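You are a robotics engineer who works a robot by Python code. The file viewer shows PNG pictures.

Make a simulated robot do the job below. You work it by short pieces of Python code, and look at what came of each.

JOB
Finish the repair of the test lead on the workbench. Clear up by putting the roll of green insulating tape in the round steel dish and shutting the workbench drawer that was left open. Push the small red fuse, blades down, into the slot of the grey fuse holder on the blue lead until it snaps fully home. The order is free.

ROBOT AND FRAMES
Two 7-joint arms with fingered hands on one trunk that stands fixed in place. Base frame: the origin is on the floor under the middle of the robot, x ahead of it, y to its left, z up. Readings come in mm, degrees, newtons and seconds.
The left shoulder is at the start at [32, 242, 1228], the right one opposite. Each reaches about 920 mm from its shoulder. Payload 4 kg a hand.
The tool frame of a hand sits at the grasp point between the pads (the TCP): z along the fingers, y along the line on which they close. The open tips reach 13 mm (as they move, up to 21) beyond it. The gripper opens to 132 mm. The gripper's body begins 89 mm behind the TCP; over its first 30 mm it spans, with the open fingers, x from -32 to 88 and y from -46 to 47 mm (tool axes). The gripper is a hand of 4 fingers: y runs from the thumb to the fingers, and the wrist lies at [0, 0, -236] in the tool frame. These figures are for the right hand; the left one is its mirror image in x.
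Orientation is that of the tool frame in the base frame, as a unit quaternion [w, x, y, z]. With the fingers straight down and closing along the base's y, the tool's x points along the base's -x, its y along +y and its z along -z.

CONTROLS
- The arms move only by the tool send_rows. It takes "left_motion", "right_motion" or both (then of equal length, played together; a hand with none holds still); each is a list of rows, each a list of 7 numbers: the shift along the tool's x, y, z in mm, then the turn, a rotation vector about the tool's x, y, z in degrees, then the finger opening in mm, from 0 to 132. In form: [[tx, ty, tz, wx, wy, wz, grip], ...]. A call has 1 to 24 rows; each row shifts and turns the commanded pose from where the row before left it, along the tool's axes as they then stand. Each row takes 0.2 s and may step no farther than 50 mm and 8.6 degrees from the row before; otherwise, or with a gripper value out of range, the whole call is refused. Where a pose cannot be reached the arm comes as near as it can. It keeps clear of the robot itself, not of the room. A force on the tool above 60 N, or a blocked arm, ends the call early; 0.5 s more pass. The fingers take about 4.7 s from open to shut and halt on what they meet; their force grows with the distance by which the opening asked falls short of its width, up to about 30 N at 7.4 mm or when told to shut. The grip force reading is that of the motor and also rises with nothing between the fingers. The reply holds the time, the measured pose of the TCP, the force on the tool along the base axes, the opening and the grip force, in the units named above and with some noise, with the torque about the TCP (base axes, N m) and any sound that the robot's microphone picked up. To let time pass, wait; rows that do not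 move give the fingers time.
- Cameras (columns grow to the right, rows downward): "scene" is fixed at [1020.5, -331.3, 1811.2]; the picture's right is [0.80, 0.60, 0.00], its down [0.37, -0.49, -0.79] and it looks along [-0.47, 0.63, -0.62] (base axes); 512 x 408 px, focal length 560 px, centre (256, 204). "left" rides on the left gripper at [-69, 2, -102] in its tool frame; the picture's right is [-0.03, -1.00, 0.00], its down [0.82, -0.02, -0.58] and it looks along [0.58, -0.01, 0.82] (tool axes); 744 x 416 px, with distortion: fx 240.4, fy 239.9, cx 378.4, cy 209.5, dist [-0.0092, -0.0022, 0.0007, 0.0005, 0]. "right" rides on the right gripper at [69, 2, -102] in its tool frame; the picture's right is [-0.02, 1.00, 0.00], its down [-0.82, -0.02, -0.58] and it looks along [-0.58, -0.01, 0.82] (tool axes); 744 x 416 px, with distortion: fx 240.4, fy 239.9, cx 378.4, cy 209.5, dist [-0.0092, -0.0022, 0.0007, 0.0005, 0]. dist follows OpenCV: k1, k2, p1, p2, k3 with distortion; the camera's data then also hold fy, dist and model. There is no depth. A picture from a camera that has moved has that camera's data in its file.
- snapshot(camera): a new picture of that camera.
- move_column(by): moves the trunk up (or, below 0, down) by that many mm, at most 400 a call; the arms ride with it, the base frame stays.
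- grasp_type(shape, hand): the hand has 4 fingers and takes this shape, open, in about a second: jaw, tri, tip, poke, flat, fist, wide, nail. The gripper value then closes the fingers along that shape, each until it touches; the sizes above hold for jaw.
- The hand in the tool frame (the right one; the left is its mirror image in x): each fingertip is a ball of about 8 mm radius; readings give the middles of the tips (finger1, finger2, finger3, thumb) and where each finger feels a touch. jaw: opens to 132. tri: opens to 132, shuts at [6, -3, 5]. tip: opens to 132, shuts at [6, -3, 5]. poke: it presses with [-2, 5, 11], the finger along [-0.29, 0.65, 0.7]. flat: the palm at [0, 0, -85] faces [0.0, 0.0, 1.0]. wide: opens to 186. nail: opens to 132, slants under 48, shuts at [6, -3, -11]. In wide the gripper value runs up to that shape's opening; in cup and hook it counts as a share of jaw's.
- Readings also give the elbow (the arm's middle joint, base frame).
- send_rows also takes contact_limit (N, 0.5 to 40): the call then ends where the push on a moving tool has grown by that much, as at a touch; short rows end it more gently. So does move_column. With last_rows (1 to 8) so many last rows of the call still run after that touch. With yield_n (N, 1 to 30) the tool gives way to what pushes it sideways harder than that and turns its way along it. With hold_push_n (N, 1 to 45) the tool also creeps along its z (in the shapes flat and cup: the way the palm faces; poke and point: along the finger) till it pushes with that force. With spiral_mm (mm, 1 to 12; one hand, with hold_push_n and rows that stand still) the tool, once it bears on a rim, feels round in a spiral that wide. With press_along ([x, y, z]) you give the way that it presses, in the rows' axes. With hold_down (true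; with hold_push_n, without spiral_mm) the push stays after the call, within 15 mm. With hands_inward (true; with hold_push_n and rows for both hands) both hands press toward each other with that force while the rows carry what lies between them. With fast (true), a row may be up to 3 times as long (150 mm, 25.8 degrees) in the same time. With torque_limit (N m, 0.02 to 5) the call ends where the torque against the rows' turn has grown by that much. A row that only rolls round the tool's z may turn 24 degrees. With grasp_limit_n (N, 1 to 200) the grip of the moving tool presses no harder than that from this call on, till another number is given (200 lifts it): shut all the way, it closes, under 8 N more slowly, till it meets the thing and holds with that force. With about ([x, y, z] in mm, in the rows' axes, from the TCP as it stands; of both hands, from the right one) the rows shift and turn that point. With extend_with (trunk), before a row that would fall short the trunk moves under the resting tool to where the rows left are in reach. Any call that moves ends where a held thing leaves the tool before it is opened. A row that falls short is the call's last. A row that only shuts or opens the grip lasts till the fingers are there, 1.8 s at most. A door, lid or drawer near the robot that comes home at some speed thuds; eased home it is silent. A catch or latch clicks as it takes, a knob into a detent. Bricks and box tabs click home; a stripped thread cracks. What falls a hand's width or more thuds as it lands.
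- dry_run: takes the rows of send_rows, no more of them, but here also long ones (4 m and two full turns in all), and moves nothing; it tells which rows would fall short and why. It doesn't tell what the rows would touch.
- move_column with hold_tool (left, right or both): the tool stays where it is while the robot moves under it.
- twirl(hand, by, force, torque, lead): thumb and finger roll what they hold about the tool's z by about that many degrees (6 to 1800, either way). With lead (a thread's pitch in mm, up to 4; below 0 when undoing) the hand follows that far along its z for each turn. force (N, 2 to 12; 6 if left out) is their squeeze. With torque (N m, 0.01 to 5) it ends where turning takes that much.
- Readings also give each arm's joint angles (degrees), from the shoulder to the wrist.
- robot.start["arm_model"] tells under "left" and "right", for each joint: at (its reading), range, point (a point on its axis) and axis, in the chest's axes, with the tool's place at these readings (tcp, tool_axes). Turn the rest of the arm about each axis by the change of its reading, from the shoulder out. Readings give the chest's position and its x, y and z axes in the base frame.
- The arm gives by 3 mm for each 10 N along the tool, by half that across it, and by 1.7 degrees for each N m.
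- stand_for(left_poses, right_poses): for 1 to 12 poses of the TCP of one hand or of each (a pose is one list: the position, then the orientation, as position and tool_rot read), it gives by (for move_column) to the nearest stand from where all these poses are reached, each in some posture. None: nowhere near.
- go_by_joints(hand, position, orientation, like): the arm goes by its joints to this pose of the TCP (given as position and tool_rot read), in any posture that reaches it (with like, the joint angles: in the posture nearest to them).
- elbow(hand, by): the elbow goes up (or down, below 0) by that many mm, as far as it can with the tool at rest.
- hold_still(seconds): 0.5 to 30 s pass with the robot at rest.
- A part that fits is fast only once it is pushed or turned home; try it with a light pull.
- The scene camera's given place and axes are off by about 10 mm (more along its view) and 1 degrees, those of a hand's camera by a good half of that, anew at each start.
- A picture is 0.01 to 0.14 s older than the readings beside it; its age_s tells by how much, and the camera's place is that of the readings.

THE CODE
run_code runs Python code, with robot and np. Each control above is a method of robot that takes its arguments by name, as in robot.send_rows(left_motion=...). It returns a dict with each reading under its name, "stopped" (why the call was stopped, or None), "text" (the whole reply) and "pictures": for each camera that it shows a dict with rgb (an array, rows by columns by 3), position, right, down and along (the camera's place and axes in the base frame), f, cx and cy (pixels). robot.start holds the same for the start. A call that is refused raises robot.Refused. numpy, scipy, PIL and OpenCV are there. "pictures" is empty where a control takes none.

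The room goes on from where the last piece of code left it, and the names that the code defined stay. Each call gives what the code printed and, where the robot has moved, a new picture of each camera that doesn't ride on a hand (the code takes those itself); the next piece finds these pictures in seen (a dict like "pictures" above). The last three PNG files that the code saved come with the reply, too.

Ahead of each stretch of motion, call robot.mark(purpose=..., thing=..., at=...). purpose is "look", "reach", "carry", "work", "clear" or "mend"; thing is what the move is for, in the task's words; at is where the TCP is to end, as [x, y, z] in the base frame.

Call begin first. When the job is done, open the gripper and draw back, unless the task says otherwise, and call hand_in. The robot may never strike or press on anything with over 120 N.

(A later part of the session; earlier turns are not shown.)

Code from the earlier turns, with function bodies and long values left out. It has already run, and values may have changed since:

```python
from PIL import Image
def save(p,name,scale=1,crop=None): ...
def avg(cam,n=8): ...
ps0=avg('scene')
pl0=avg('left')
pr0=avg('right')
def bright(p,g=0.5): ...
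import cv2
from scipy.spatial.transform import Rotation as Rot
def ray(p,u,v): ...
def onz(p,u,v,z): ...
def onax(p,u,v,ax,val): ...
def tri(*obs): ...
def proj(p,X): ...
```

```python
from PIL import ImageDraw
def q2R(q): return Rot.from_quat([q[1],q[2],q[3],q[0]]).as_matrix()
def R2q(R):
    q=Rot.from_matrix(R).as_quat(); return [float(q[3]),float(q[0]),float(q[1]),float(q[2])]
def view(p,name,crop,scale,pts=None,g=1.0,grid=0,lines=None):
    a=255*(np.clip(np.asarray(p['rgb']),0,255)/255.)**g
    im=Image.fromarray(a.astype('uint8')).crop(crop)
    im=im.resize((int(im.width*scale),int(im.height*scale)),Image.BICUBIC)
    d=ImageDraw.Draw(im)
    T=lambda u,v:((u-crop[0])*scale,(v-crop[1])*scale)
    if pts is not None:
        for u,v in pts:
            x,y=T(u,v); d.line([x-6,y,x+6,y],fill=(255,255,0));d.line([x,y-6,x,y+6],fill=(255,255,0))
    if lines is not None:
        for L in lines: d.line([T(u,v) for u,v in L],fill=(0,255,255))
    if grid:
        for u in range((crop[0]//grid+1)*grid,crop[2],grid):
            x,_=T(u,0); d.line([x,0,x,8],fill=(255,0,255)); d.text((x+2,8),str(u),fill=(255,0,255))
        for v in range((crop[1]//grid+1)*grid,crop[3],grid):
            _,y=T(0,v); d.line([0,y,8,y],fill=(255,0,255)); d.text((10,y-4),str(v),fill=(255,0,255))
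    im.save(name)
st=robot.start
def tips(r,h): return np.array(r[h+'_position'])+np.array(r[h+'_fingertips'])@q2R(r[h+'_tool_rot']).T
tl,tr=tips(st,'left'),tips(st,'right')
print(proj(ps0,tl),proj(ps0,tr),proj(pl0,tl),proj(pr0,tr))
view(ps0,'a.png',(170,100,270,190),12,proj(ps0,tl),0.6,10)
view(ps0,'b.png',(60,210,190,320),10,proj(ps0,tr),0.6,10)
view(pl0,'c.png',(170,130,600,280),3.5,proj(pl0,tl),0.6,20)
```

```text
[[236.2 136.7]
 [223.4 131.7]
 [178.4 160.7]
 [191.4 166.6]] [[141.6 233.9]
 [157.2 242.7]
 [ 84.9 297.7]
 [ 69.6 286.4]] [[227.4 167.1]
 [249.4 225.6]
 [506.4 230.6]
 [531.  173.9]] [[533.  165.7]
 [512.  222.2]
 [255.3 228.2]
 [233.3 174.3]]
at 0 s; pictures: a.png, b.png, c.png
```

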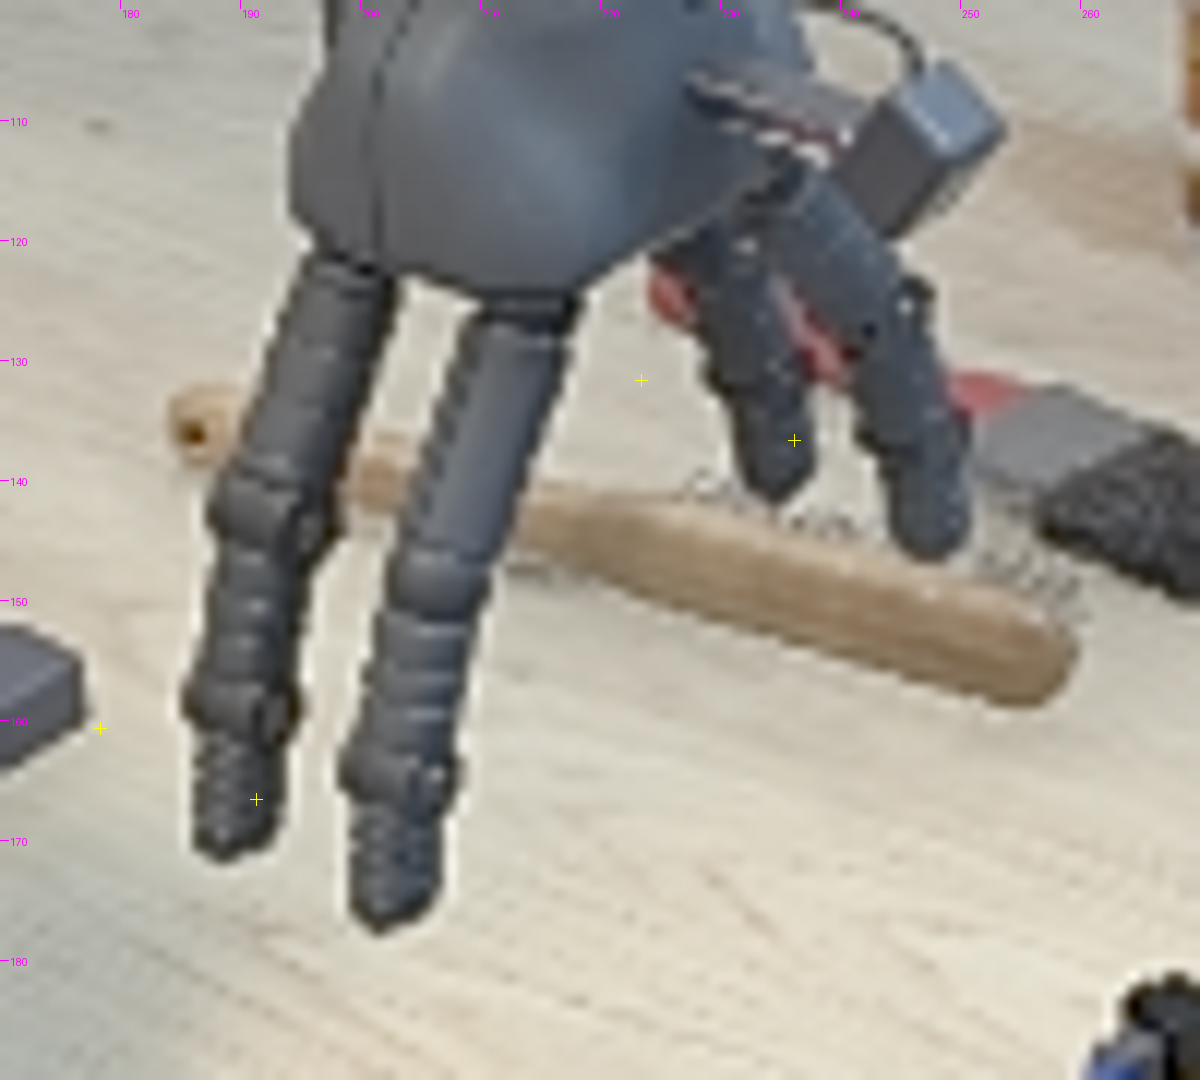

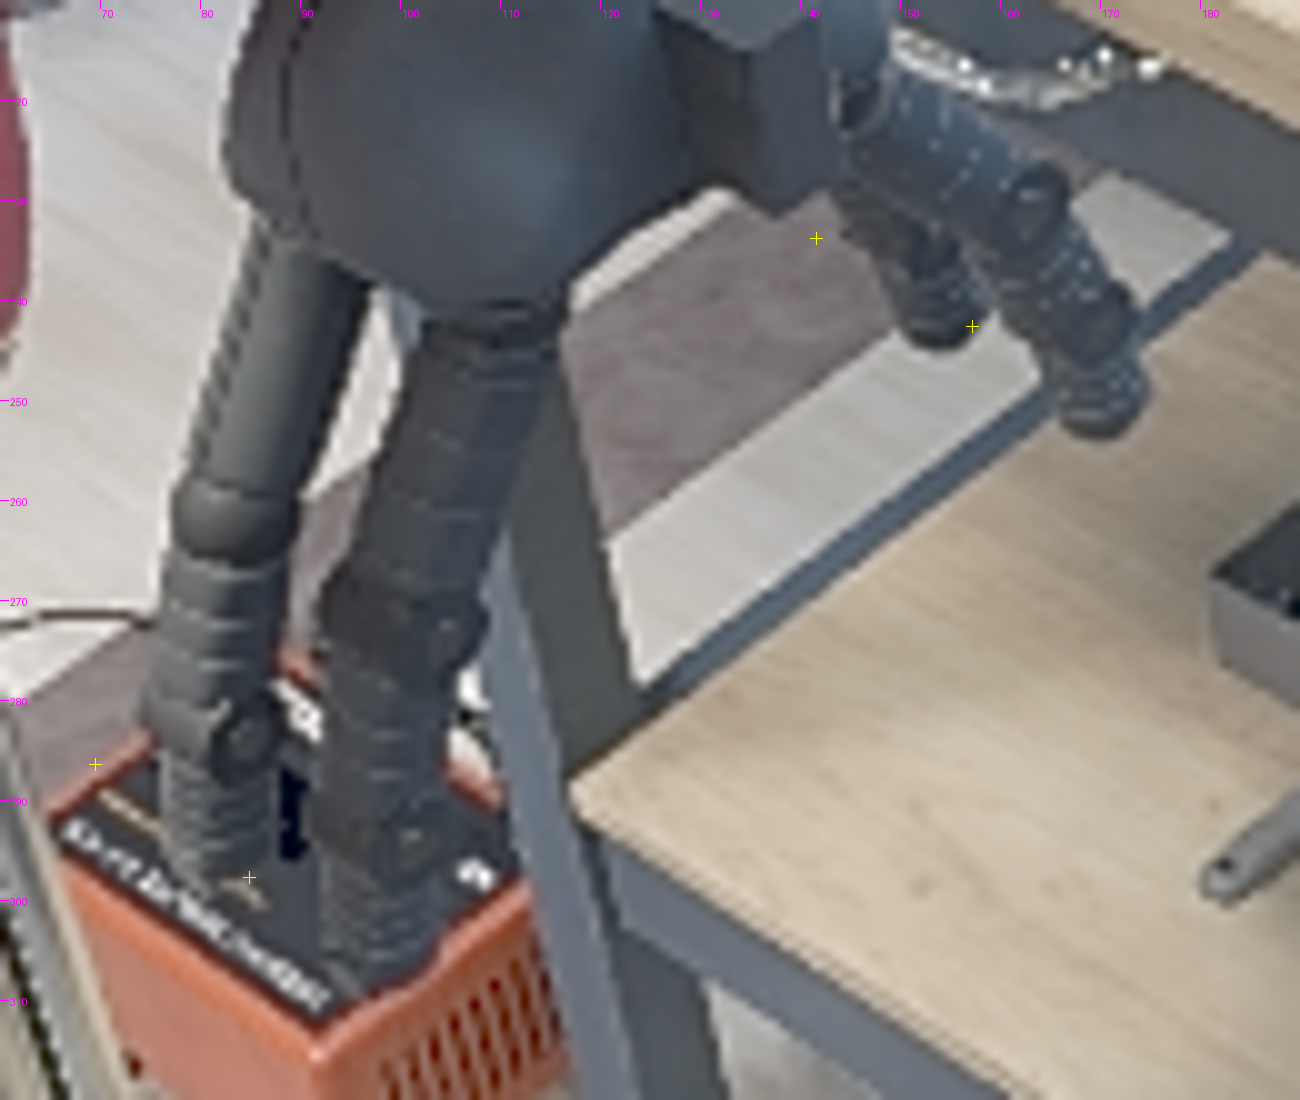

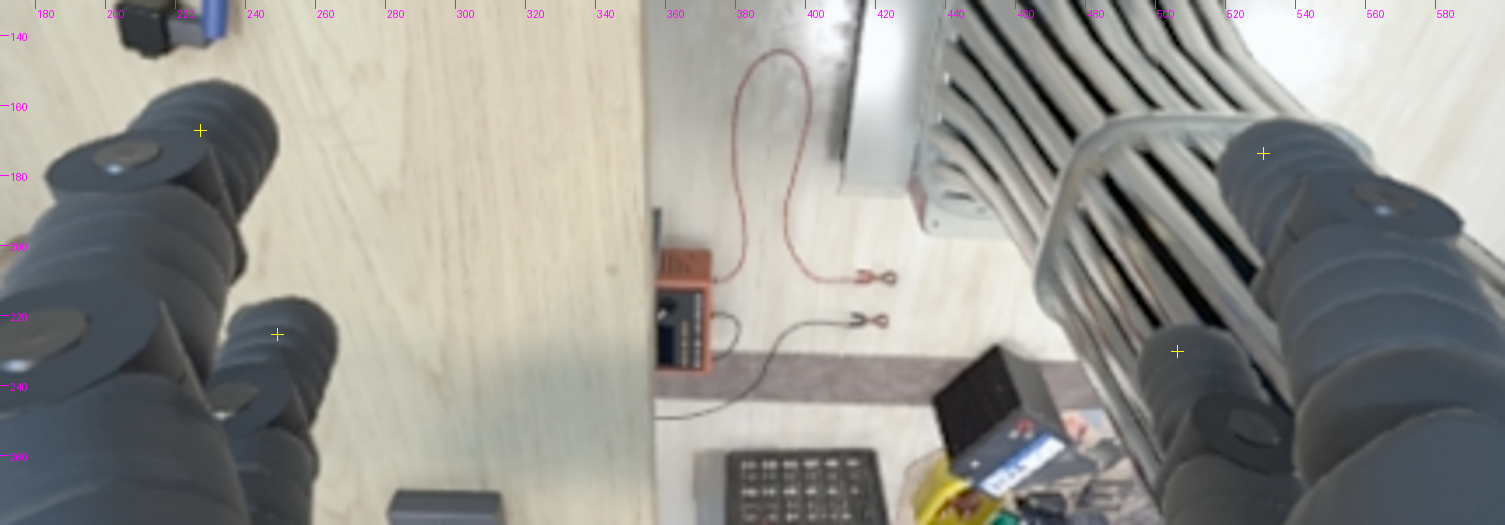

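```python
from scipy.optimize import least_squares
def corr(p,c):
    # c: rot (deg, camera axes), trans (mm, camera axes)
    R=np.stack([p['right'],p['down'],p['along']],1).astype(float)
    U,_,Vt=np.linalg.svd(R);R=U@Vt
    R2=R@Rot.from_rotvec(np.radians(c[:3])).as_matrix()
    q=dict(p);q['position']=np.array(p['position'])+R@np.array(c[3:6]);q['right'],q['down'],q['along']=R2.T
    return q
view(pr0,'c.png',(170,130,600,280),3.5,proj(pr0,tr),0.6,20)
P={'s':ps0,'l':pl0,'r':pr0}
known=[('s',tl[0],(247.4,143.2)),('s',tl[1],(234.6,138.3)),('s',tl[2],(189.6,168)),('s',tl[3],(202.7,173.8)),
('s',tr[0],(154,240.5)),('s',tr[1],(169.8,249.4)),('s',tr[2],(97.5,304.5)),('s',tr[3],(81.7,293.5)),
('l',tl[0],(229.5,169.5)),('l',tl[1],(251,228.5)),('l',tl[2],(511,236)),('l',tl[3],(537.5,181)),
('r',tr[0],(541,164)),('r',tr[1],(515.5,227)),('r',tr[2],(243.5,231)),('r',tr[3],(215,172))]
known=known[:12]
pts={'tape':[('s',240+798/8,120+394/8),('l',125/4,136/4)],
'blue':[('s',240+172/8,120+553/8),('l',927/4,562/4)],
'black':[('s',240+226/8,120+525/8),('l',848/4,547/4)],
'stain':[('s',240+505/8,120+480/8),('l',553/4,368/4)],
'sw1':[('s',120+328/8,90+603/8),('l',200+455/4,180+385/4)],
'sw2':[('s',120+452/8,90+518/8),('l',200+325/4,180+385/4)],
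'drawer':[('s',210+68/5,190+333/5),('l',765/2,204/2)],
'dish':[('s',210+778/5,190+270/5),('r',460+980/4,680/4)],
'handle':[('s',210+481/5,190+645/5),('r',460+425/4,513/4)],
'spot':[('s',210+440/5,190+328/5),('r',460+860/4,395/4)],
'spot2':[('s',210+421/5,190+258/5),('r',460+1016/4,293/4)],
'spot3':[('s',210+258/5,190+146/5),('l',1141/4,360/4)]}
names=list(pts)
def res(x):
    C={k:corr(P[k],x[6*i:6*i+6]) for i,k in enumerate('slr')}
    r=[x[0:3]/0.7,x[3:6]/np.array([7,7,12]),x[6:9]/.5,x[9:12]/4,x[12:15]/.5,x[15:18]/4]
    for c,X,uv in known: r.append((proj(C[c],X)[0]-uv)/(0.5 if c=='s' else 1.5))
    for i,n in enumerate(names):
        X=x[19+3*i:22+3*i]
        for c,u,v in pts[n]: r.append((proj(C[c],X)[0]-(u,v))/0.7)
        if n in('stain','spot','spot2','spot3'): r.append([(X[2]-x[18])/0.5])
    return np.concatenate(r)
x0=np.concatenate([np.zeros(18),[850]]+[tri(*[(P[c],u,v) for c,u,v in pts[n]])[0] for n in names])
sol=least_squares(res,x0);x=sol.x
print(sol.cost,np.round(x[:19],2).tolist())
for i,n in enumerate(names): print(n,x[19+3*i:22+3*i])
CAL={'scene':x[0:6],'left':x[6:12],'right':x[12:18]}
print(np.sqrt(np.diag(np.linalg.inv(sol.jac.T@sol.jac)))[:19])
```

```text
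8.366068754355958 [0.79, -0.95, 0.23, -4.87, 2.25, 3.93, 0.0, -0.19, -0.73, -1.38, -2.36, 1.54, -0.13, -0.39, 0.01, 0.23, 0.19, 2.82, 903.68]
tape [391.1 846.1 924.6]
blue [263.  648.3 915.6]
black [266.4 677.9 912.5]
stain [323.8 766.  903.7]
sw1 [-28.5 559.1 926.1]
sw2 [-39.3 633.  920.2]
drawer [312.7 426.2 859.3]
dish [602.  612.3 922.7]
handle [562.7 424.9 799.6]
spot [485.8 499.3 903.7]
spot2 [449.7 536.3 903.7]
spot3 [332.1 559.4 903.6]
[0.2 0.2 0.2 3.8 3.7 3.7 0.3 0.3 0.2 0.9 0.8 0.6 0.4 0.3 0.4 3.5 3.4 3.4
 3.4]
at 0 s; pictures: c.png
```

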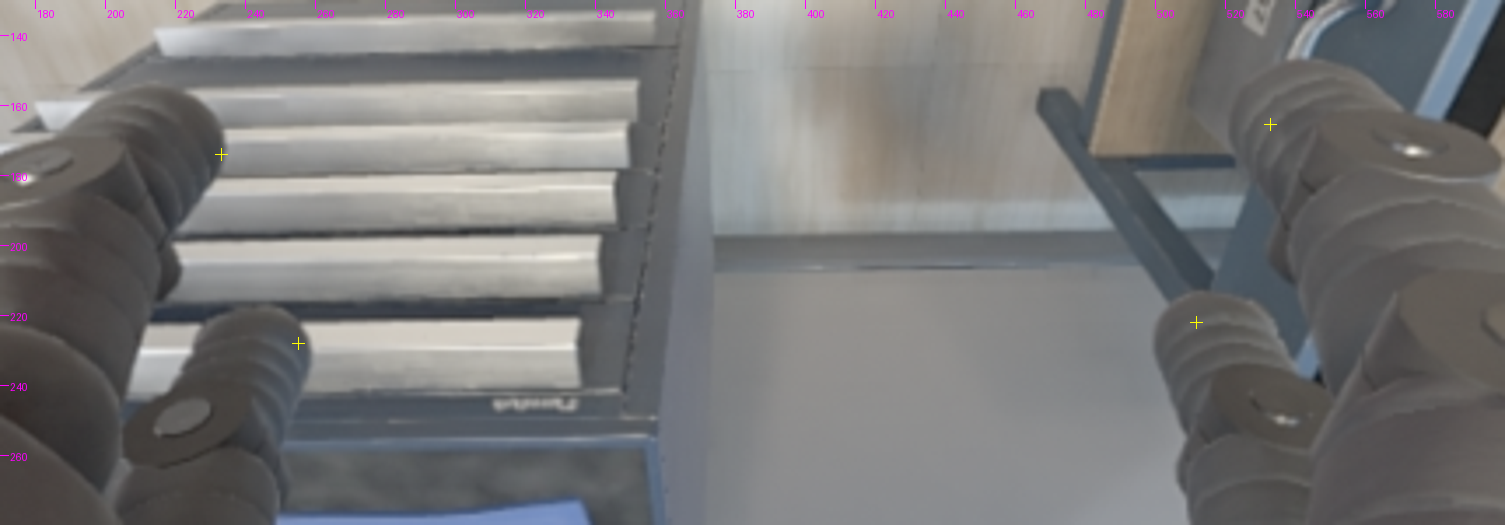

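```python
known+= [('r',tr[0],(540.5,164.5)),('r',tr[1],(515.5,227.5)),('r',tr[2],(243.5,231)),('r',tr[3],(215,172))]
sol=least_squares(res,x);x=sol.x
print(sol.cost,np.round(x[:19],2).tolist())
for i,n in enumerate(names): print(n,x[19+3*i:22+3*i])
CAL={'scene':x[0:6].copy(),'left':x[6:12].copy(),'right':x[12:18].copy()}
ZB=x[18]
cs,cl,cr=corr(ps0,CAL['scene']),corr(pl0,CAL['left']),corr(pr0,CAL['right'])
def ortho(p,z,x0,x1,y0,y1,s,name=None,grid=50,g=1.0):
    xs=np.arange(x0,x1,1/s)+.5/s;ys=np.arange(y1,y0,-1/s)-.5/s
    XX,YY=np.meshgrid(xs,ys);W=np.stack([XX.ravel(),YY.ravel(),np.full(XX.size,z)],1)
    c=(W-p['position'])@np.stack([p['right'],p['down'],p['along']],1)
    xn,yn=c[:,0]/c[:,2],c[:,1]/c[:,2]
    if 'dist' in p:
        k1,k2,p1,p2,k3=p['dist'];r2=xn*xn+yn*yn;f=1+k1*r2+k2*r2*r2
        xn,yn=xn*f+2*p1*xn*yn+p2*(r2+2*xn*xn),yn*f+p1*(r2+2*yn*yn)+2*p2*xn*yn
        xn[r2>6]=1e3
    u=xn*p['f']+p['cx'];v=yn*p.get('fy',p['f'])+p['cy'];u[c[:,2]<=0]=-100
    a=cv2.remap(np.asarray(p['rgb']).astype('float32'),(u-.5).reshape(XX.shape).astype('float32'),(v-.5).reshape(XX.shape).astype('float32'),cv2.INTER_CUBIC)
    a=255*(np.clip(a,0,255)/255)**g
    if name:
        im=Image.fromarray(a.astype('uint8'));d=ImageDraw.Draw(im)
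        for X in range(int(np.ceil(x0/grid)*grid),int(x1),grid):
            d.text(((X-x0)*s+2,2),str(X),fill=(255,0,255))
            for Y in range(int(np.ceil(y0/grid)*grid),int(y1),grid):
                u_,v_=(X-x0)*s,(y1-Y)*s; d.line([u_-3,v_,u_+3,v_],fill=(255,0,255));d.line([u_,v_-3,u_,v_+3],fill=(255,0,255))
        for Y in range(int(np.ceil(y0/grid)*grid),int(y1),grid): d.text((2,(y1-Y)*s),str(Y),fill=(255,0,255))
        im.save(name)
    return a
ortho(cs,ZB,-400,1100,350,1200,1,'a.png',100);ortho(cl,ZB,-400,1100,350,1200,1,'b.png',100);ortho(cr,ZB,-400,1100,350,1200,1,'c.png',100);
```

```text
12.596414012726315 [0.78, -0.99, 0.27, -4.13, 2.18, 3.73, -0.04, -0.14, -0.75, -1.53, -2.45, 1.57, -0.11, -0.09, -0.19, 2.89, -1.26, 8.87, 901.98]
tape [390.5 846.8 923.8]
blue [262.4 648.6 914.9]
black [265.7 678.3 911.7]
stain [323.  767.3 902. ]
sw1 [-28.6 558.7 926.4]
sw2 [-39.2 632.5 920.6]
drawer [312.4 426.  859. ]
dish [600.3 615.6 919. ]
handle [561.6 426.9 797.5]
spot [484.8 499.9 902. ]
spot2 [448.8 536.6 902. ]
spot3 [331.5 559.9 901.9]
at 0 s; pictures: a.png, b.png, c.png
```

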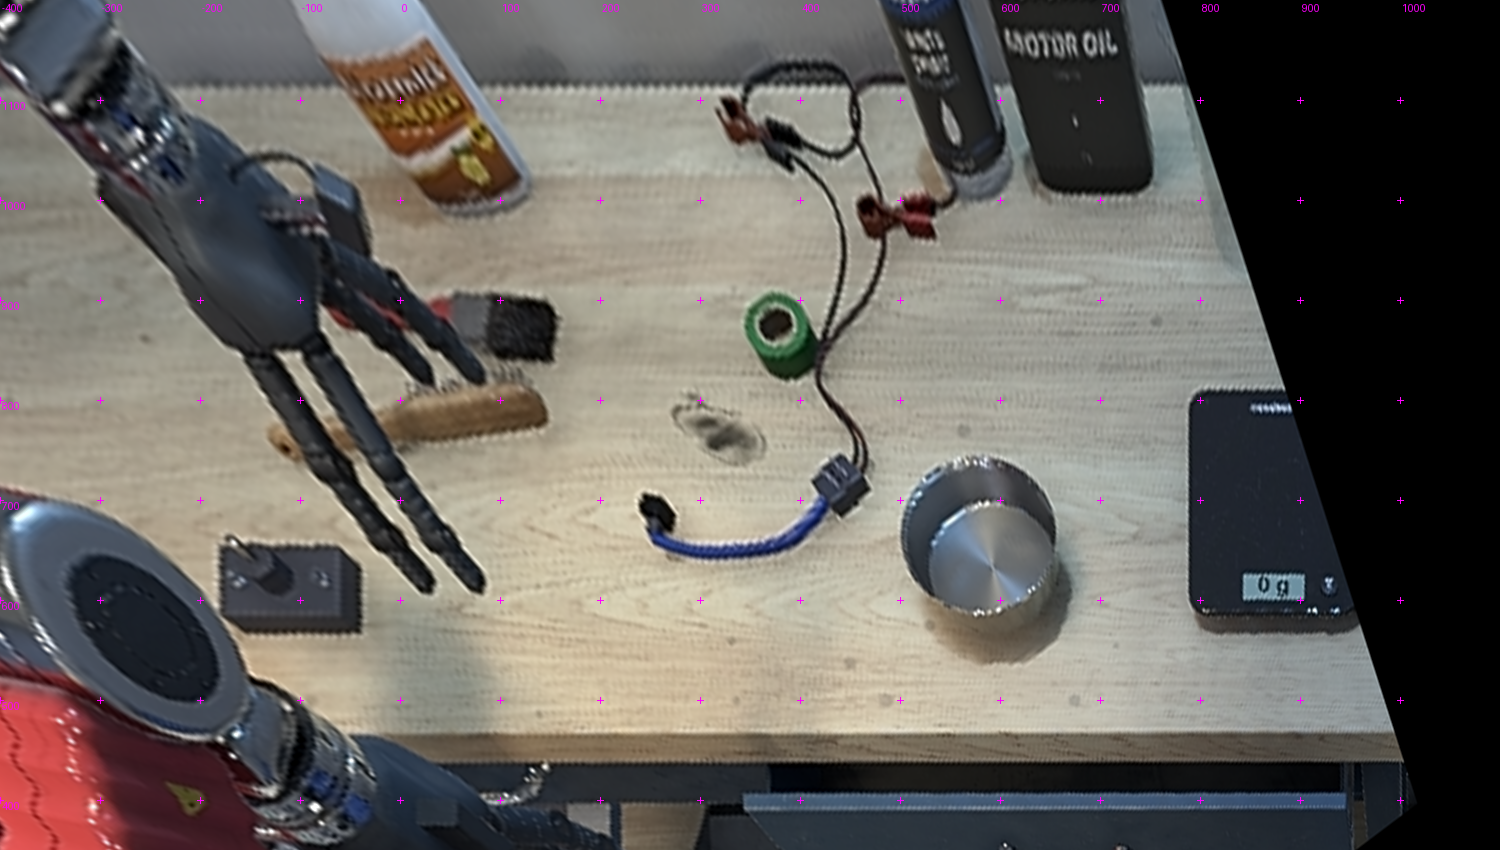

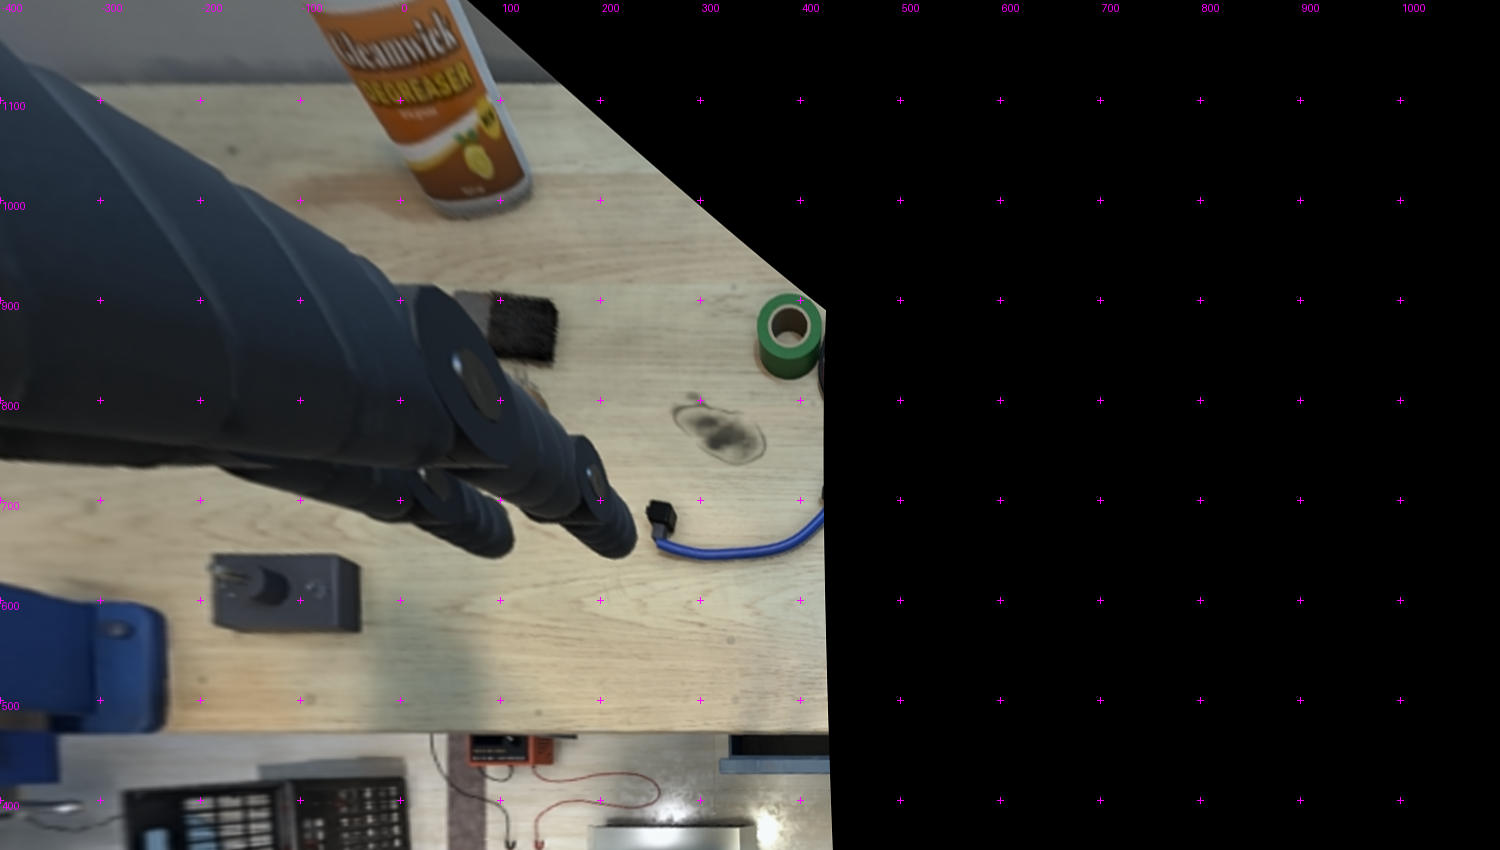

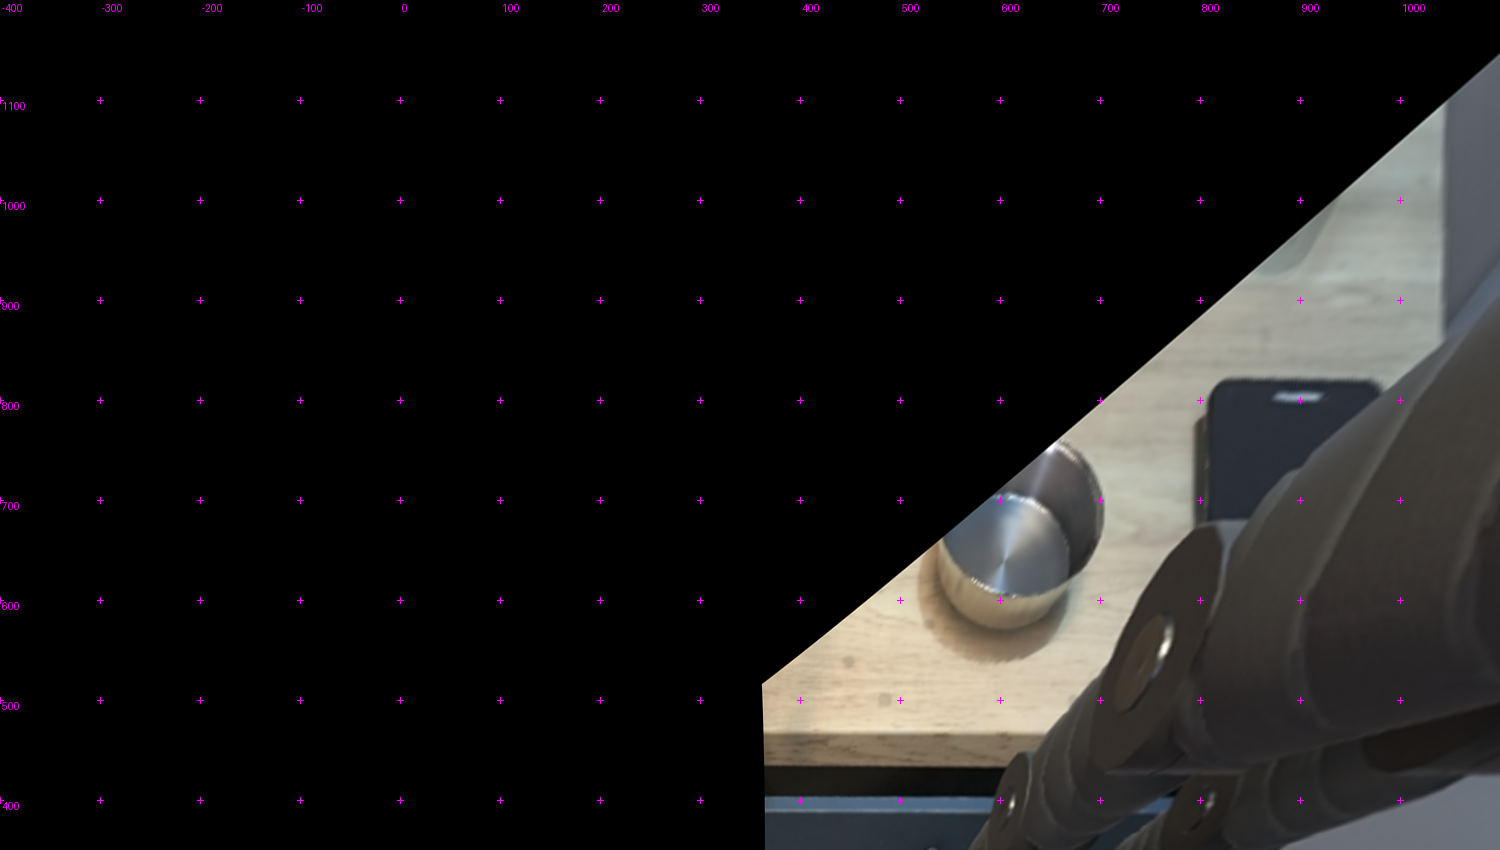

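```python
AM=st['arm_model']
def fk(h,q,r=None,allp=False):
    r=r or st;m=AM[h];R=np.eye(3);t=np.zeros(3);Ps=[]
    for i in range(7):
        a=np.array(m['axis'][i]);a=a/np.linalg.norm(a);p=np.array(m['point'][i])
        Ps.append(R@p+t)
        Ri=Rot.from_rotvec(a*np.radians(q[i]-m['at'][i])).as_matrix()
        t=R@(p-Ri@p)+t;R=R@Ri
    C=np.array(r['chest axes']).T;c=np.array(r['chest position'])
    pos=c+C@(R@np.array(m['tcp'])+t);Rt=C@R@np.array(m['tool_axes']).T
    if allp: return pos,Rt,[c+C@p for p in Ps]
    return pos,Rt
p_,R_,Ps=fk('left',st['left_joint angles'],allp=True);print(p_,R_,np.array(Ps))
print(np.linalg.norm(Ps[3]-Ps[1]),np.linalg.norm(Ps[5]-Ps[3]))
R0=q2R([0,0,1,0])
def Rz(a): return Rot.from_euler('z',a,degrees=True).as_matrix()
def pose(yaw,tilt=0,tdir=0):
    # fingers down, turned by yaw about base z, then leaned so the fingers point toward heading tdir
    ax=np.array([np.sin(np.radians(tdir)),-np.cos(np.radians(tdir)),0])
    return Rot.from_rotvec(ax*np.radians(tilt)).as_matrix()@Rz(yaw)@R0
print(pose(0,20,90)[:,2])
for nm,pp in [('tape',[390,847,918]),('dish',[600,616,936]),('holder',[445,705,935]),('fuse?',[540,700,910])]:
    for tilt in (0,10,20):
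        td=np.degrees(np.arctan2(pp[1]-242,pp[0]-32))
        r=robot.stand_for(left_poses=[pp+R2q(pose(0,tilt,td))]);print(nm,tilt,r['text'])
```

```text
[ 320.   427.7 1166.5] [[-1.  0.  0.]
 [ 0.  1.  0.]
 [-0.  0. -1.]] [[  32.1  170.7 1228.8]
 [  32.1  242.7 1228.8]
 [  29.6  347.  1248. ]
 [  51.6  588.7 1305.7]
 [ 147.1  554.  1344.7]
 [ 320.1  427.5 1402.8]
 [ 320.   427.5 1347.8]]
354.99454820269835 327.89200702384585
[ 0.   0.3 -0.9]
tape 0 by: None
tape 10 by: None
tape 20 by: -100.0
dish 0 by: None
dish 10 by: -100.0
dish 20 by: -100.0
holder 0 by: -100.0
holder 10 by: -100.0
holder 20 by: 0.0
fuse? 0 by: None
fuse? 10 by: -200.0
fuse? 20 by: -200.0
at 0 s; pictures: scene
```

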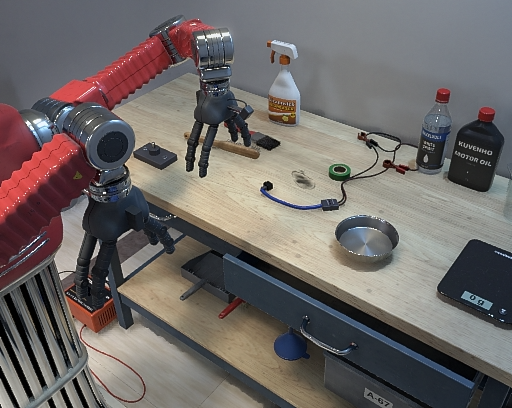

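```python
q=np.array(st['left_joint angles'],float)
for e in (2,10,15,20,25,30,40,50):
    q[3]=e;Ps=fk('left',q,allp=True)[2];print(e,np.linalg.norm(Ps[5]-Ps[1]))
for nm,pp,tl_ in [('tape',[390,847,917],(11,12,14,16,18)),('dish',[595,612,936],(2,4,6,8)),('f',[520,680,910],(0,3,6))]:
    td=np.degrees(np.arctan2(pp[1]-242,pp[0]-32))
    for tilt in tl_:
        R=pose(-90,tilt,td);w=np.array(pp)-236*R[:,2]
        print(nm,tilt,np.hypot(w[0]-32,w[1]-242.7).round(),robot.stand_for(left_poses=[pp+R2q(R)])['text'])
```

```text
2 681.0821726632182
10 682.8944594212279
15 682.3400614264659
20 680.4887410891662
25 677.3440445167975
30 672.9119936432065
40 660.2222256843672
50 642.5166027651068
tape 11 657.0 by: None
tape 12 653.0 by: -100.0
tape 14 645.0 by: -100.0
tape 16 637.0 by: -100.0
tape 18 629.0 by: -100.0
dish 2 665.0 by: None
dish 4 657.0 by: -100.0
dish 6 649.0 by: -100.0
dish 8 640.0 by: -100.0
f 0 655.0 by: -200.0
f 3 643.0 by: -200.0
f 6 631.0 by: -200.0
at 0 s; pictures: scene
```

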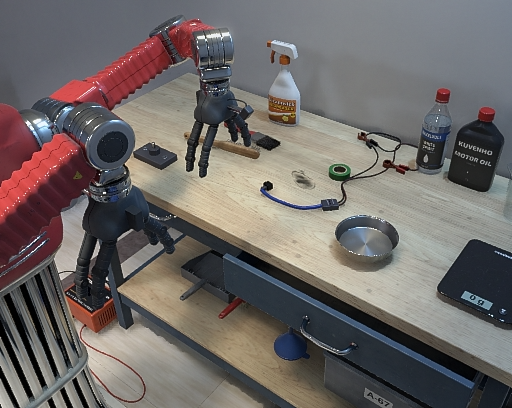

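```python
from scipy.spatial.transform import Slerp
from scipy.interpolate import PchipInterpolator
last=dict(st)
def upd(r,show=True,h='left'):
    global last
    last={**last,**{k:v for k,v in r.items() if k!='pictures'}}
    if show:
        print('stopped:',r['stopped'])
        print('\n'.join(l for l in r['text'].split('\n') if not l.startswith('right' if h=='left' else 'left')))
    return r
def cur(h='left'): return np.array(last[h+'_position'],float),q2R(last[h+'_tool_rot'])
def path(wps,g0=None,h='left',v=40,w=7.5,n=None,start=None):
    # wps: list of (pos,R,grip); one smooth eased path through them
    p0,Rs=start or cur(h);g0=last[h+'_grip_width'] if g0 is None else g0
    Ps=np.array([p0]+[np.array(a[0],float) for a in wps]);Rr=Rot.from_matrix([Rs]+[a[1] for a in wps]);G=[g0]+[a[2] for a in wps]
    c=[max(np.linalg.norm(Ps[i+1]-Ps[i])/v,np.degrees((Rr[i].inv()*Rr[i+1]).magnitude())/w,1e-3) for i in range(len(wps))]
    s=np.concatenate([[0],np.cumsum(c)]);f=PchipInterpolator(s,Ps);sl=Slerp(s,Rr)
    N=n or max(1,int(np.ceil(s[-1])))
    while True:
        k=np.ones(N)
        if N>=3: k[0]=k[-1]=0.5
        if N>=7: k[0]=k[-1]=0.35;k[1]=k[-2]=0.72
        ss=np.minimum(np.cumsum(k)/k.sum()*s[-1],s[-1]);rows=[];pp,RR=p0,Rs
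        for t in ss:
            p,R=f(t),sl(t).as_matrix()
            rows.append([*(RR.T@(p-pp)),*np.degrees(Rot.from_matrix(RR.T@R).as_rotvec()),float(np.clip(np.interp(t,s,G),0,132))]);pp,RR=p,R
        a=np.array(rows)
        if np.linalg.norm(a[:,:3],axis=1).max()<=min(49,v*1.2) and np.linalg.norm(a[:,3:6],axis=1).max()<=8.5: return a.tolist()
        N+=1
def go(rows,show=True,**k): return upd(robot.send_rows(left_motion=rows,**k),show)
shots={}
def shot(name,n=6,cam='left'):
    p=avg(cam,n);p['tcp']=cur();p['tips']=last['left_fingertips'];shots[name]=p;return corr(p,CAL[cam])
pl0['tcp']=cur();pl0['tips']=st['left_fingertips'];shots['start']=pl0
robot.mark(purpose='reach',thing='roll of green insulating tape',at=[390,847,916])
upd(robot.move_column(by=-80))
Rt=pose(45,12.5,48)
above=np.array([390.5,847,916])-Rt[:,2]*95+np.array([-10,-15,0])
rows=path([([345,660,1062],pose(30,9,48),105),(above,Rt,88)])
print(len(rows),above);print(robot.dry_run(left_motion=rows)['text'])
print(robot.dry_run(left_motion=rows+path([([390.5,847,916],Rt,84)],start=(above,Rt)))['text'])
```

```text
stopped: None
t: 1.6
left_position: [320.6, 427.5, 1085.7]
left_tool_rot: [0.0, 0.0, 1.0, 0.0]
left_wrist_force: [-0.4, -0.2, -1.3]
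left_torque: [0.0, 0.0, 0.0]
left_grip_width: 131.9
left_finger_force: 0.2
left_shape: jaw
left_fingertips: [[-17.9, 74.2, 4.8], [18.7, 74.0, 5.0], [18.5, -74.0, 4.7], [-18.0, -74.0, 4.7]]
left_joint angles: [22.6, 101.0, 8.5, 123.8, -66.0, 105.1, -53.9]
left_elbow: [52.1, 588.1, 1226.9]
trunk travel left (down, up): [-375.0, 381.0]
chest position: [22.8, 0.1, 1148.5]
chest axes: [[0.9959, 0.0, -0.0909], [0.0, 1.0, 0.0001], [0.0909, -0.0001, 0.9959]]
11 [ 366.7  816.7 1008.7]
every row is in reach
left fingertips at the last pose, as now bent (base frame): [[327.0, 882.0, 1009.0], [302.0, 857.0, 1001.0], [407.0, 753.0, 999.0], [431.0, 778.0, 1007.0]]
every row is in reach
left fingertips at the last pose, as now bent (base frame): [[351.0, 913.0, 916.0], [326.0, 888.0, 908.0], [430.0, 783.0, 906.0], [455.0, 808.0, 914.0]]
at 2 s; pictures: scene
```

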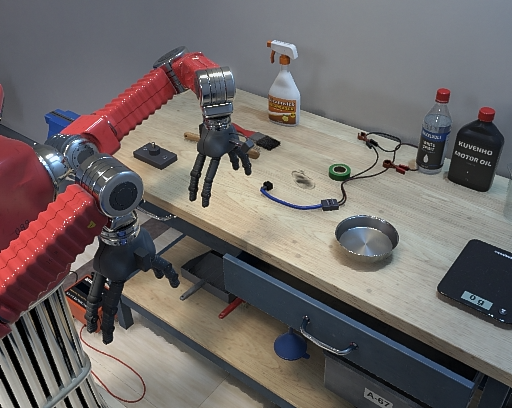

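```python
c1=shot('low');ps1=avg('scene');st1=dict(last)
go(rows)
c2=shot('above_tape');ps2=avg('scene');st2=dict(last)
save(c1,'a.png',2);save(c2,'b.png',2);save(ps2,'c.png',3)
```

```text
stopped: None
t: 4.8
left_position: [366.6, 816.4, 1009.4]
left_tool_rot: [0.098, -0.379, 0.919, 0.047]
left_wrist_force: [-0.2, -0.7, 0.0]
left_torque: [0.02, 0.0, 0.0]
left_grip_width: 87.5
left_finger_force: 0.1
left_shape: jaw
left_fingertips: [[-17.9, 50.7, 5.4], [17.8, 51.7, 5.3], [18.1, -50.6, 5.8], [-18.7, -52.2, 5.3]]
left_joint angles: [34.8, 89.8, -11.4, 61.4, -102.9, 93.9, -75.6]
left_elbow: [75.6, 594.3, 1158.4]
left joints allow a turn about the tool's z of: [90.0, -250.0]
trunk travel left (down, up): [-375.0, 381.0]
chest position: [23.2, 0.2, 1148.8]
chest axes: [[0.9958, -0.0001, -0.0912], [0.0001, 1.0, 0.0], [0.0912, 0.0, 0.9958]]
at 5 s; pictures: scene, a.png, b.png, c.png
```

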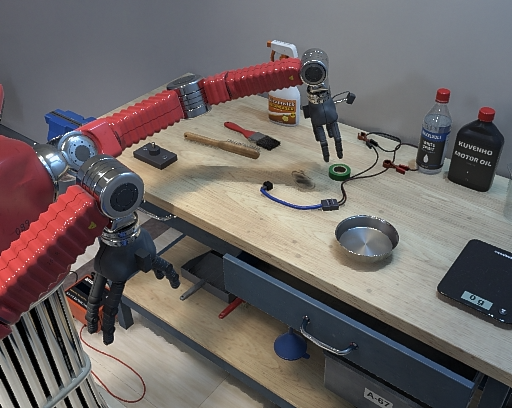

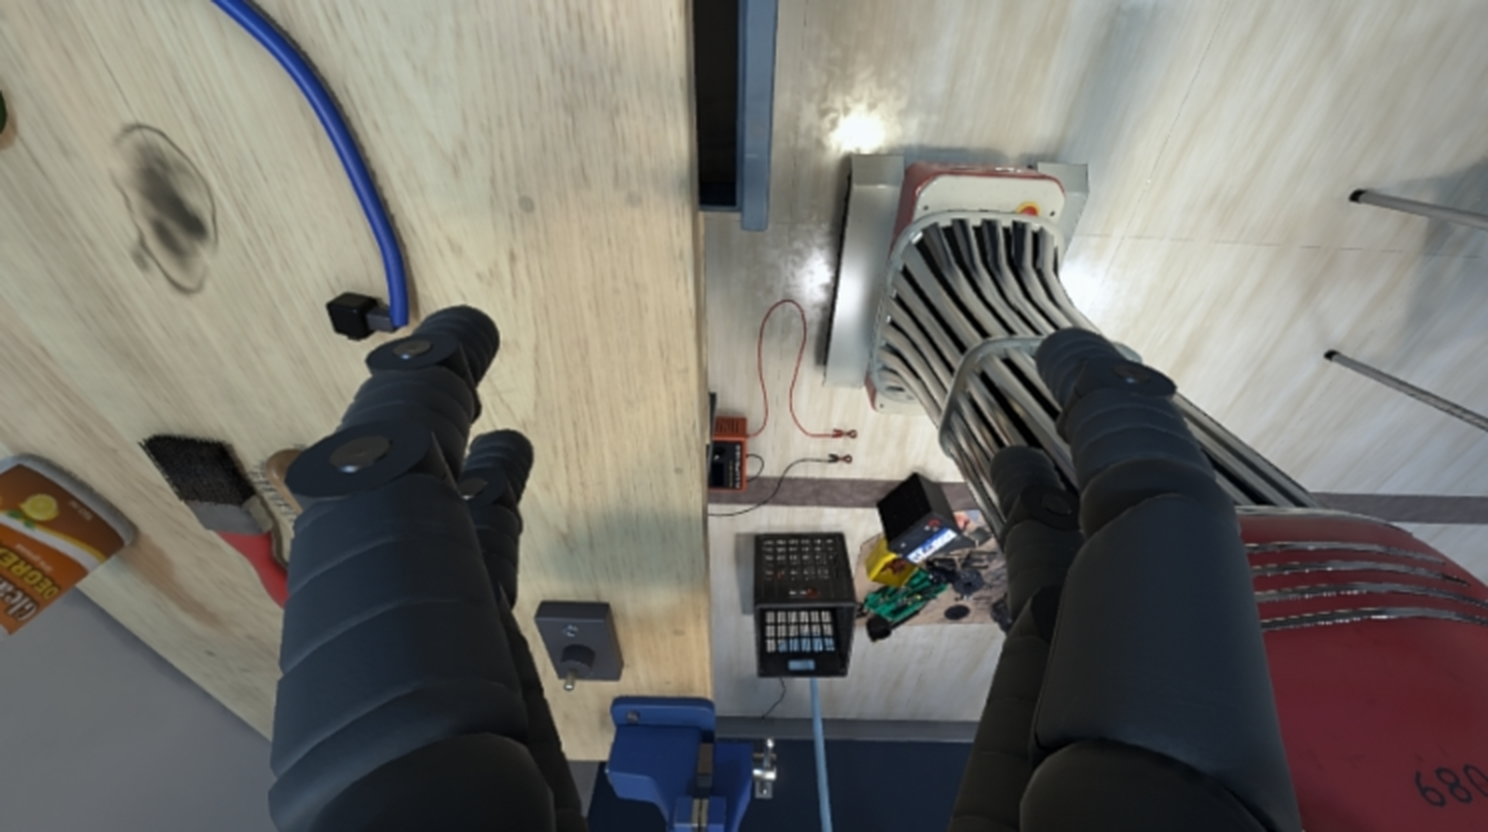

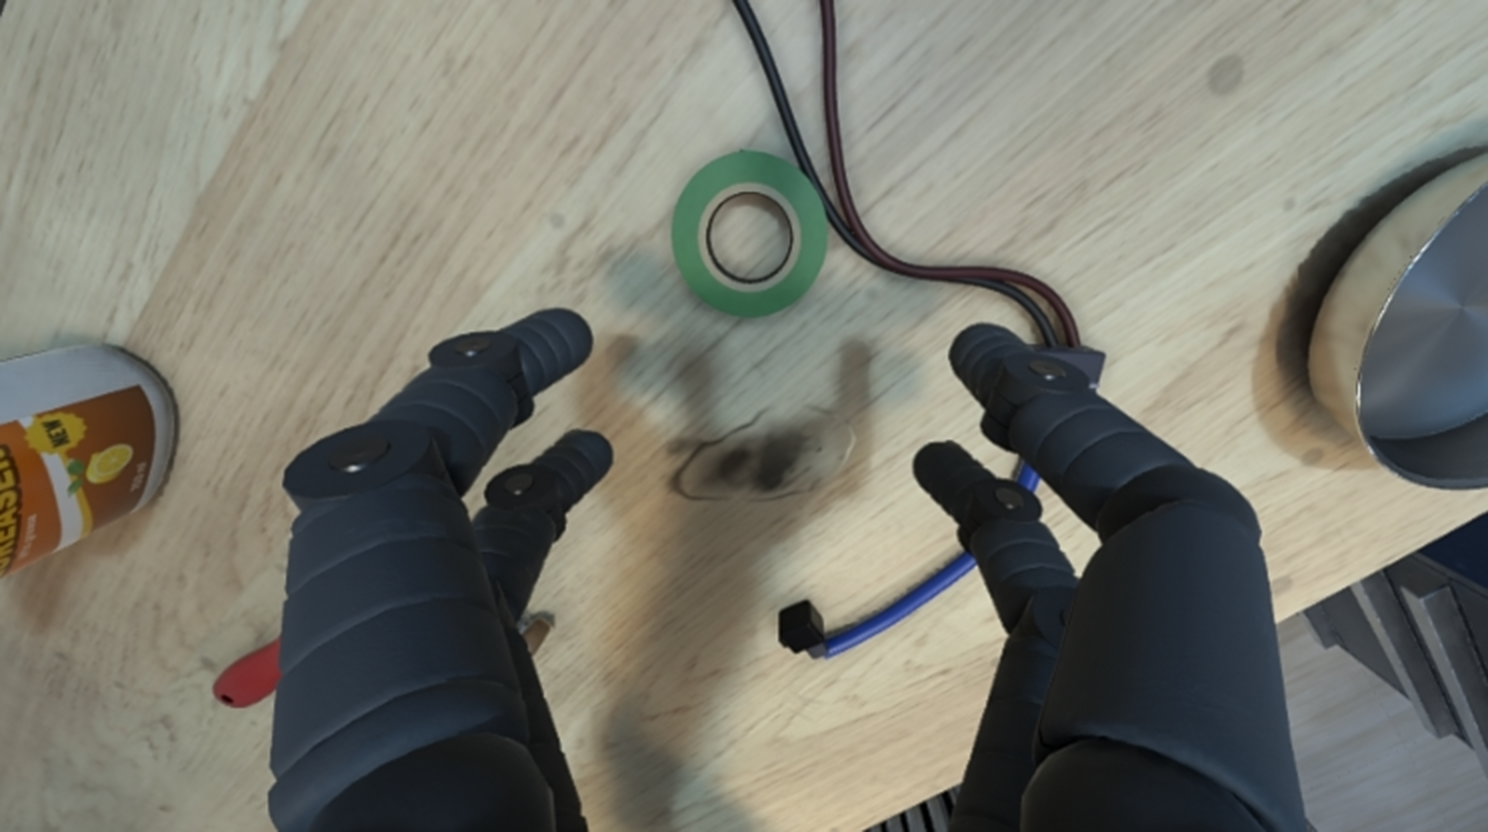

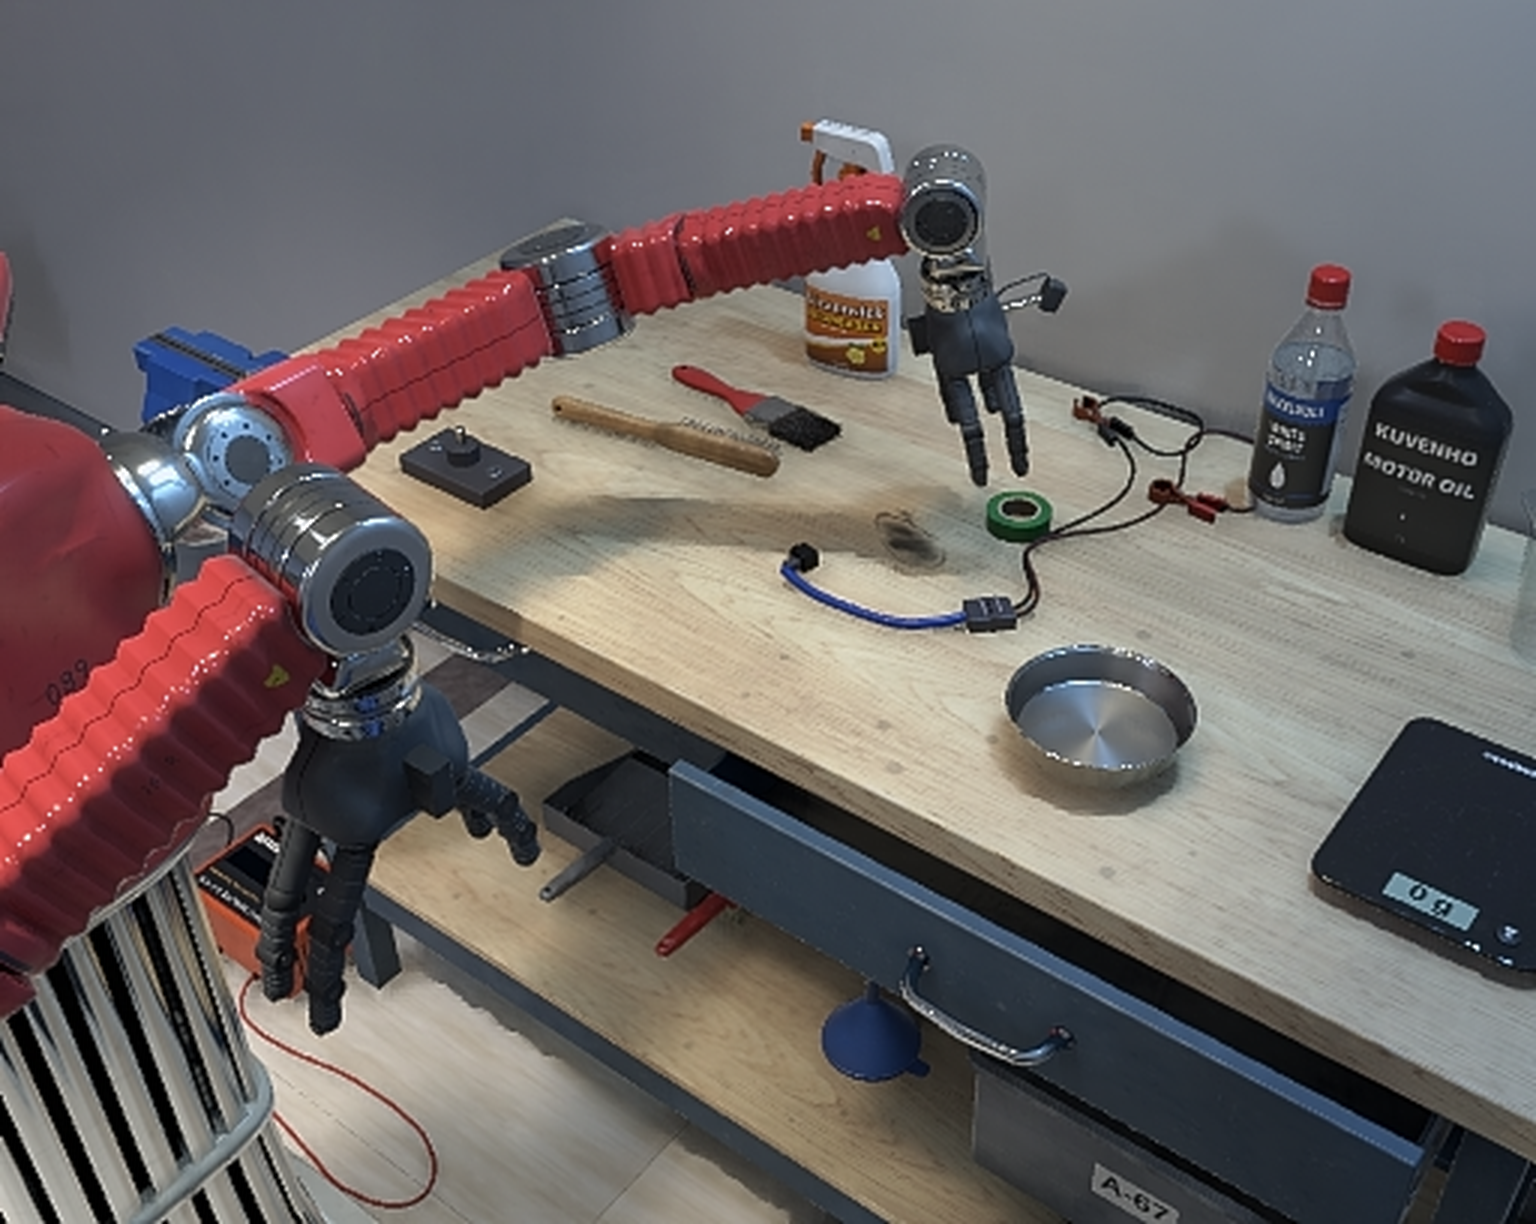

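```python
ortho(c2,ZB,150,750,480,1000,2.2,'a.png',50,0.8)
view(c2,'b.png',(460,100,744,330),5,g=0.6,grid=20)
pr2=avg('right');view(pr2,'c.png',(0,0,744,416),2,g=0.7)
for nm,p in (('s',ps2),('l0',pl0),('l1',c1),('l2',c2),('r',pr2)):
    a=np.asarray(p['rgb']);m=((a[...,0]>1.6*a[...,1])&(a[...,0]>1.5*a[...,2])&(a[...,0]>45)).astype('uint8')
    n,lab,stt,cen=cv2.connectedComponentsWithStats(m)
    print(nm,[(int(c[0]),int(c[1]),int(s[4])) for c,s in zip(cen[1:],stt[1:]) if s[4]>=2])
```

```text
s [(268, 43, 7), (251, 79, 2830), (0, 94, 33), (135, 122, 3458), (442, 95, 162), (272, 98, 2), (275, 103, 2), (278, 109, 89), (279, 104, 3), (285, 105, 3), (281, 106, 3), (485, 114, 201), (275, 117, 57), (290, 119, 32), (238, 128, 175), (37, 227, 11516), (360, 137, 13), (364, 139, 2), (386, 164, 20), (392, 164, 3), (399, 165, 2), (404, 166, 7), (399, 169, 38), (77, 282, 38), (106, 288, 6), (42, 293, 4), (77, 310, 275), (230, 307, 172), (99, 316, 84), (3, 330, 106), (84, 340, 20), (97, 350, 5), (103, 353, 6), (130, 371, 51), (107, 388, 51), (131, 401, 3), (135, 401, 3)]
l0 [(505, 100, 14), (366, 211, 210), (59, 214, 138), (85, 232, 255), (62, 239, 437), (52, 246, 139), (34, 247, 5), (38, 251, 5), (462, 251, 7), (42, 254, 2), (49, 260, 45), (639, 269, 366), (444, 273, 39), (673, 272, 2), (677, 272, 5), (683, 272, 8), (692, 273, 12), (680, 290, 1193), (680, 307, 734), (691, 363, 9779), (712, 406, 16)]
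l1 [(514, 104, 18), (366, 218, 241), (419, 216, 5), (29, 257, 632), (466, 260, 7), (21, 278, 482), (635, 266, 197), (130, 280, 477), (647, 278, 257), (447, 282, 42), (10, 292, 113), (680, 290, 598), (405, 296, 7), (678, 301, 684), (1, 307, 36), (691, 360, 10544)]
l2 [(514, 142, 3), (523, 148, 3), (52, 213, 619), (14, 244, 953), (0, 236, 2), (49, 246, 135), (1, 254, 5), (2, 264, 8), (124, 338, 663)]
r [(285, 131, 3)]
at 5 s; pictures: a.png, b.png, c.png
```

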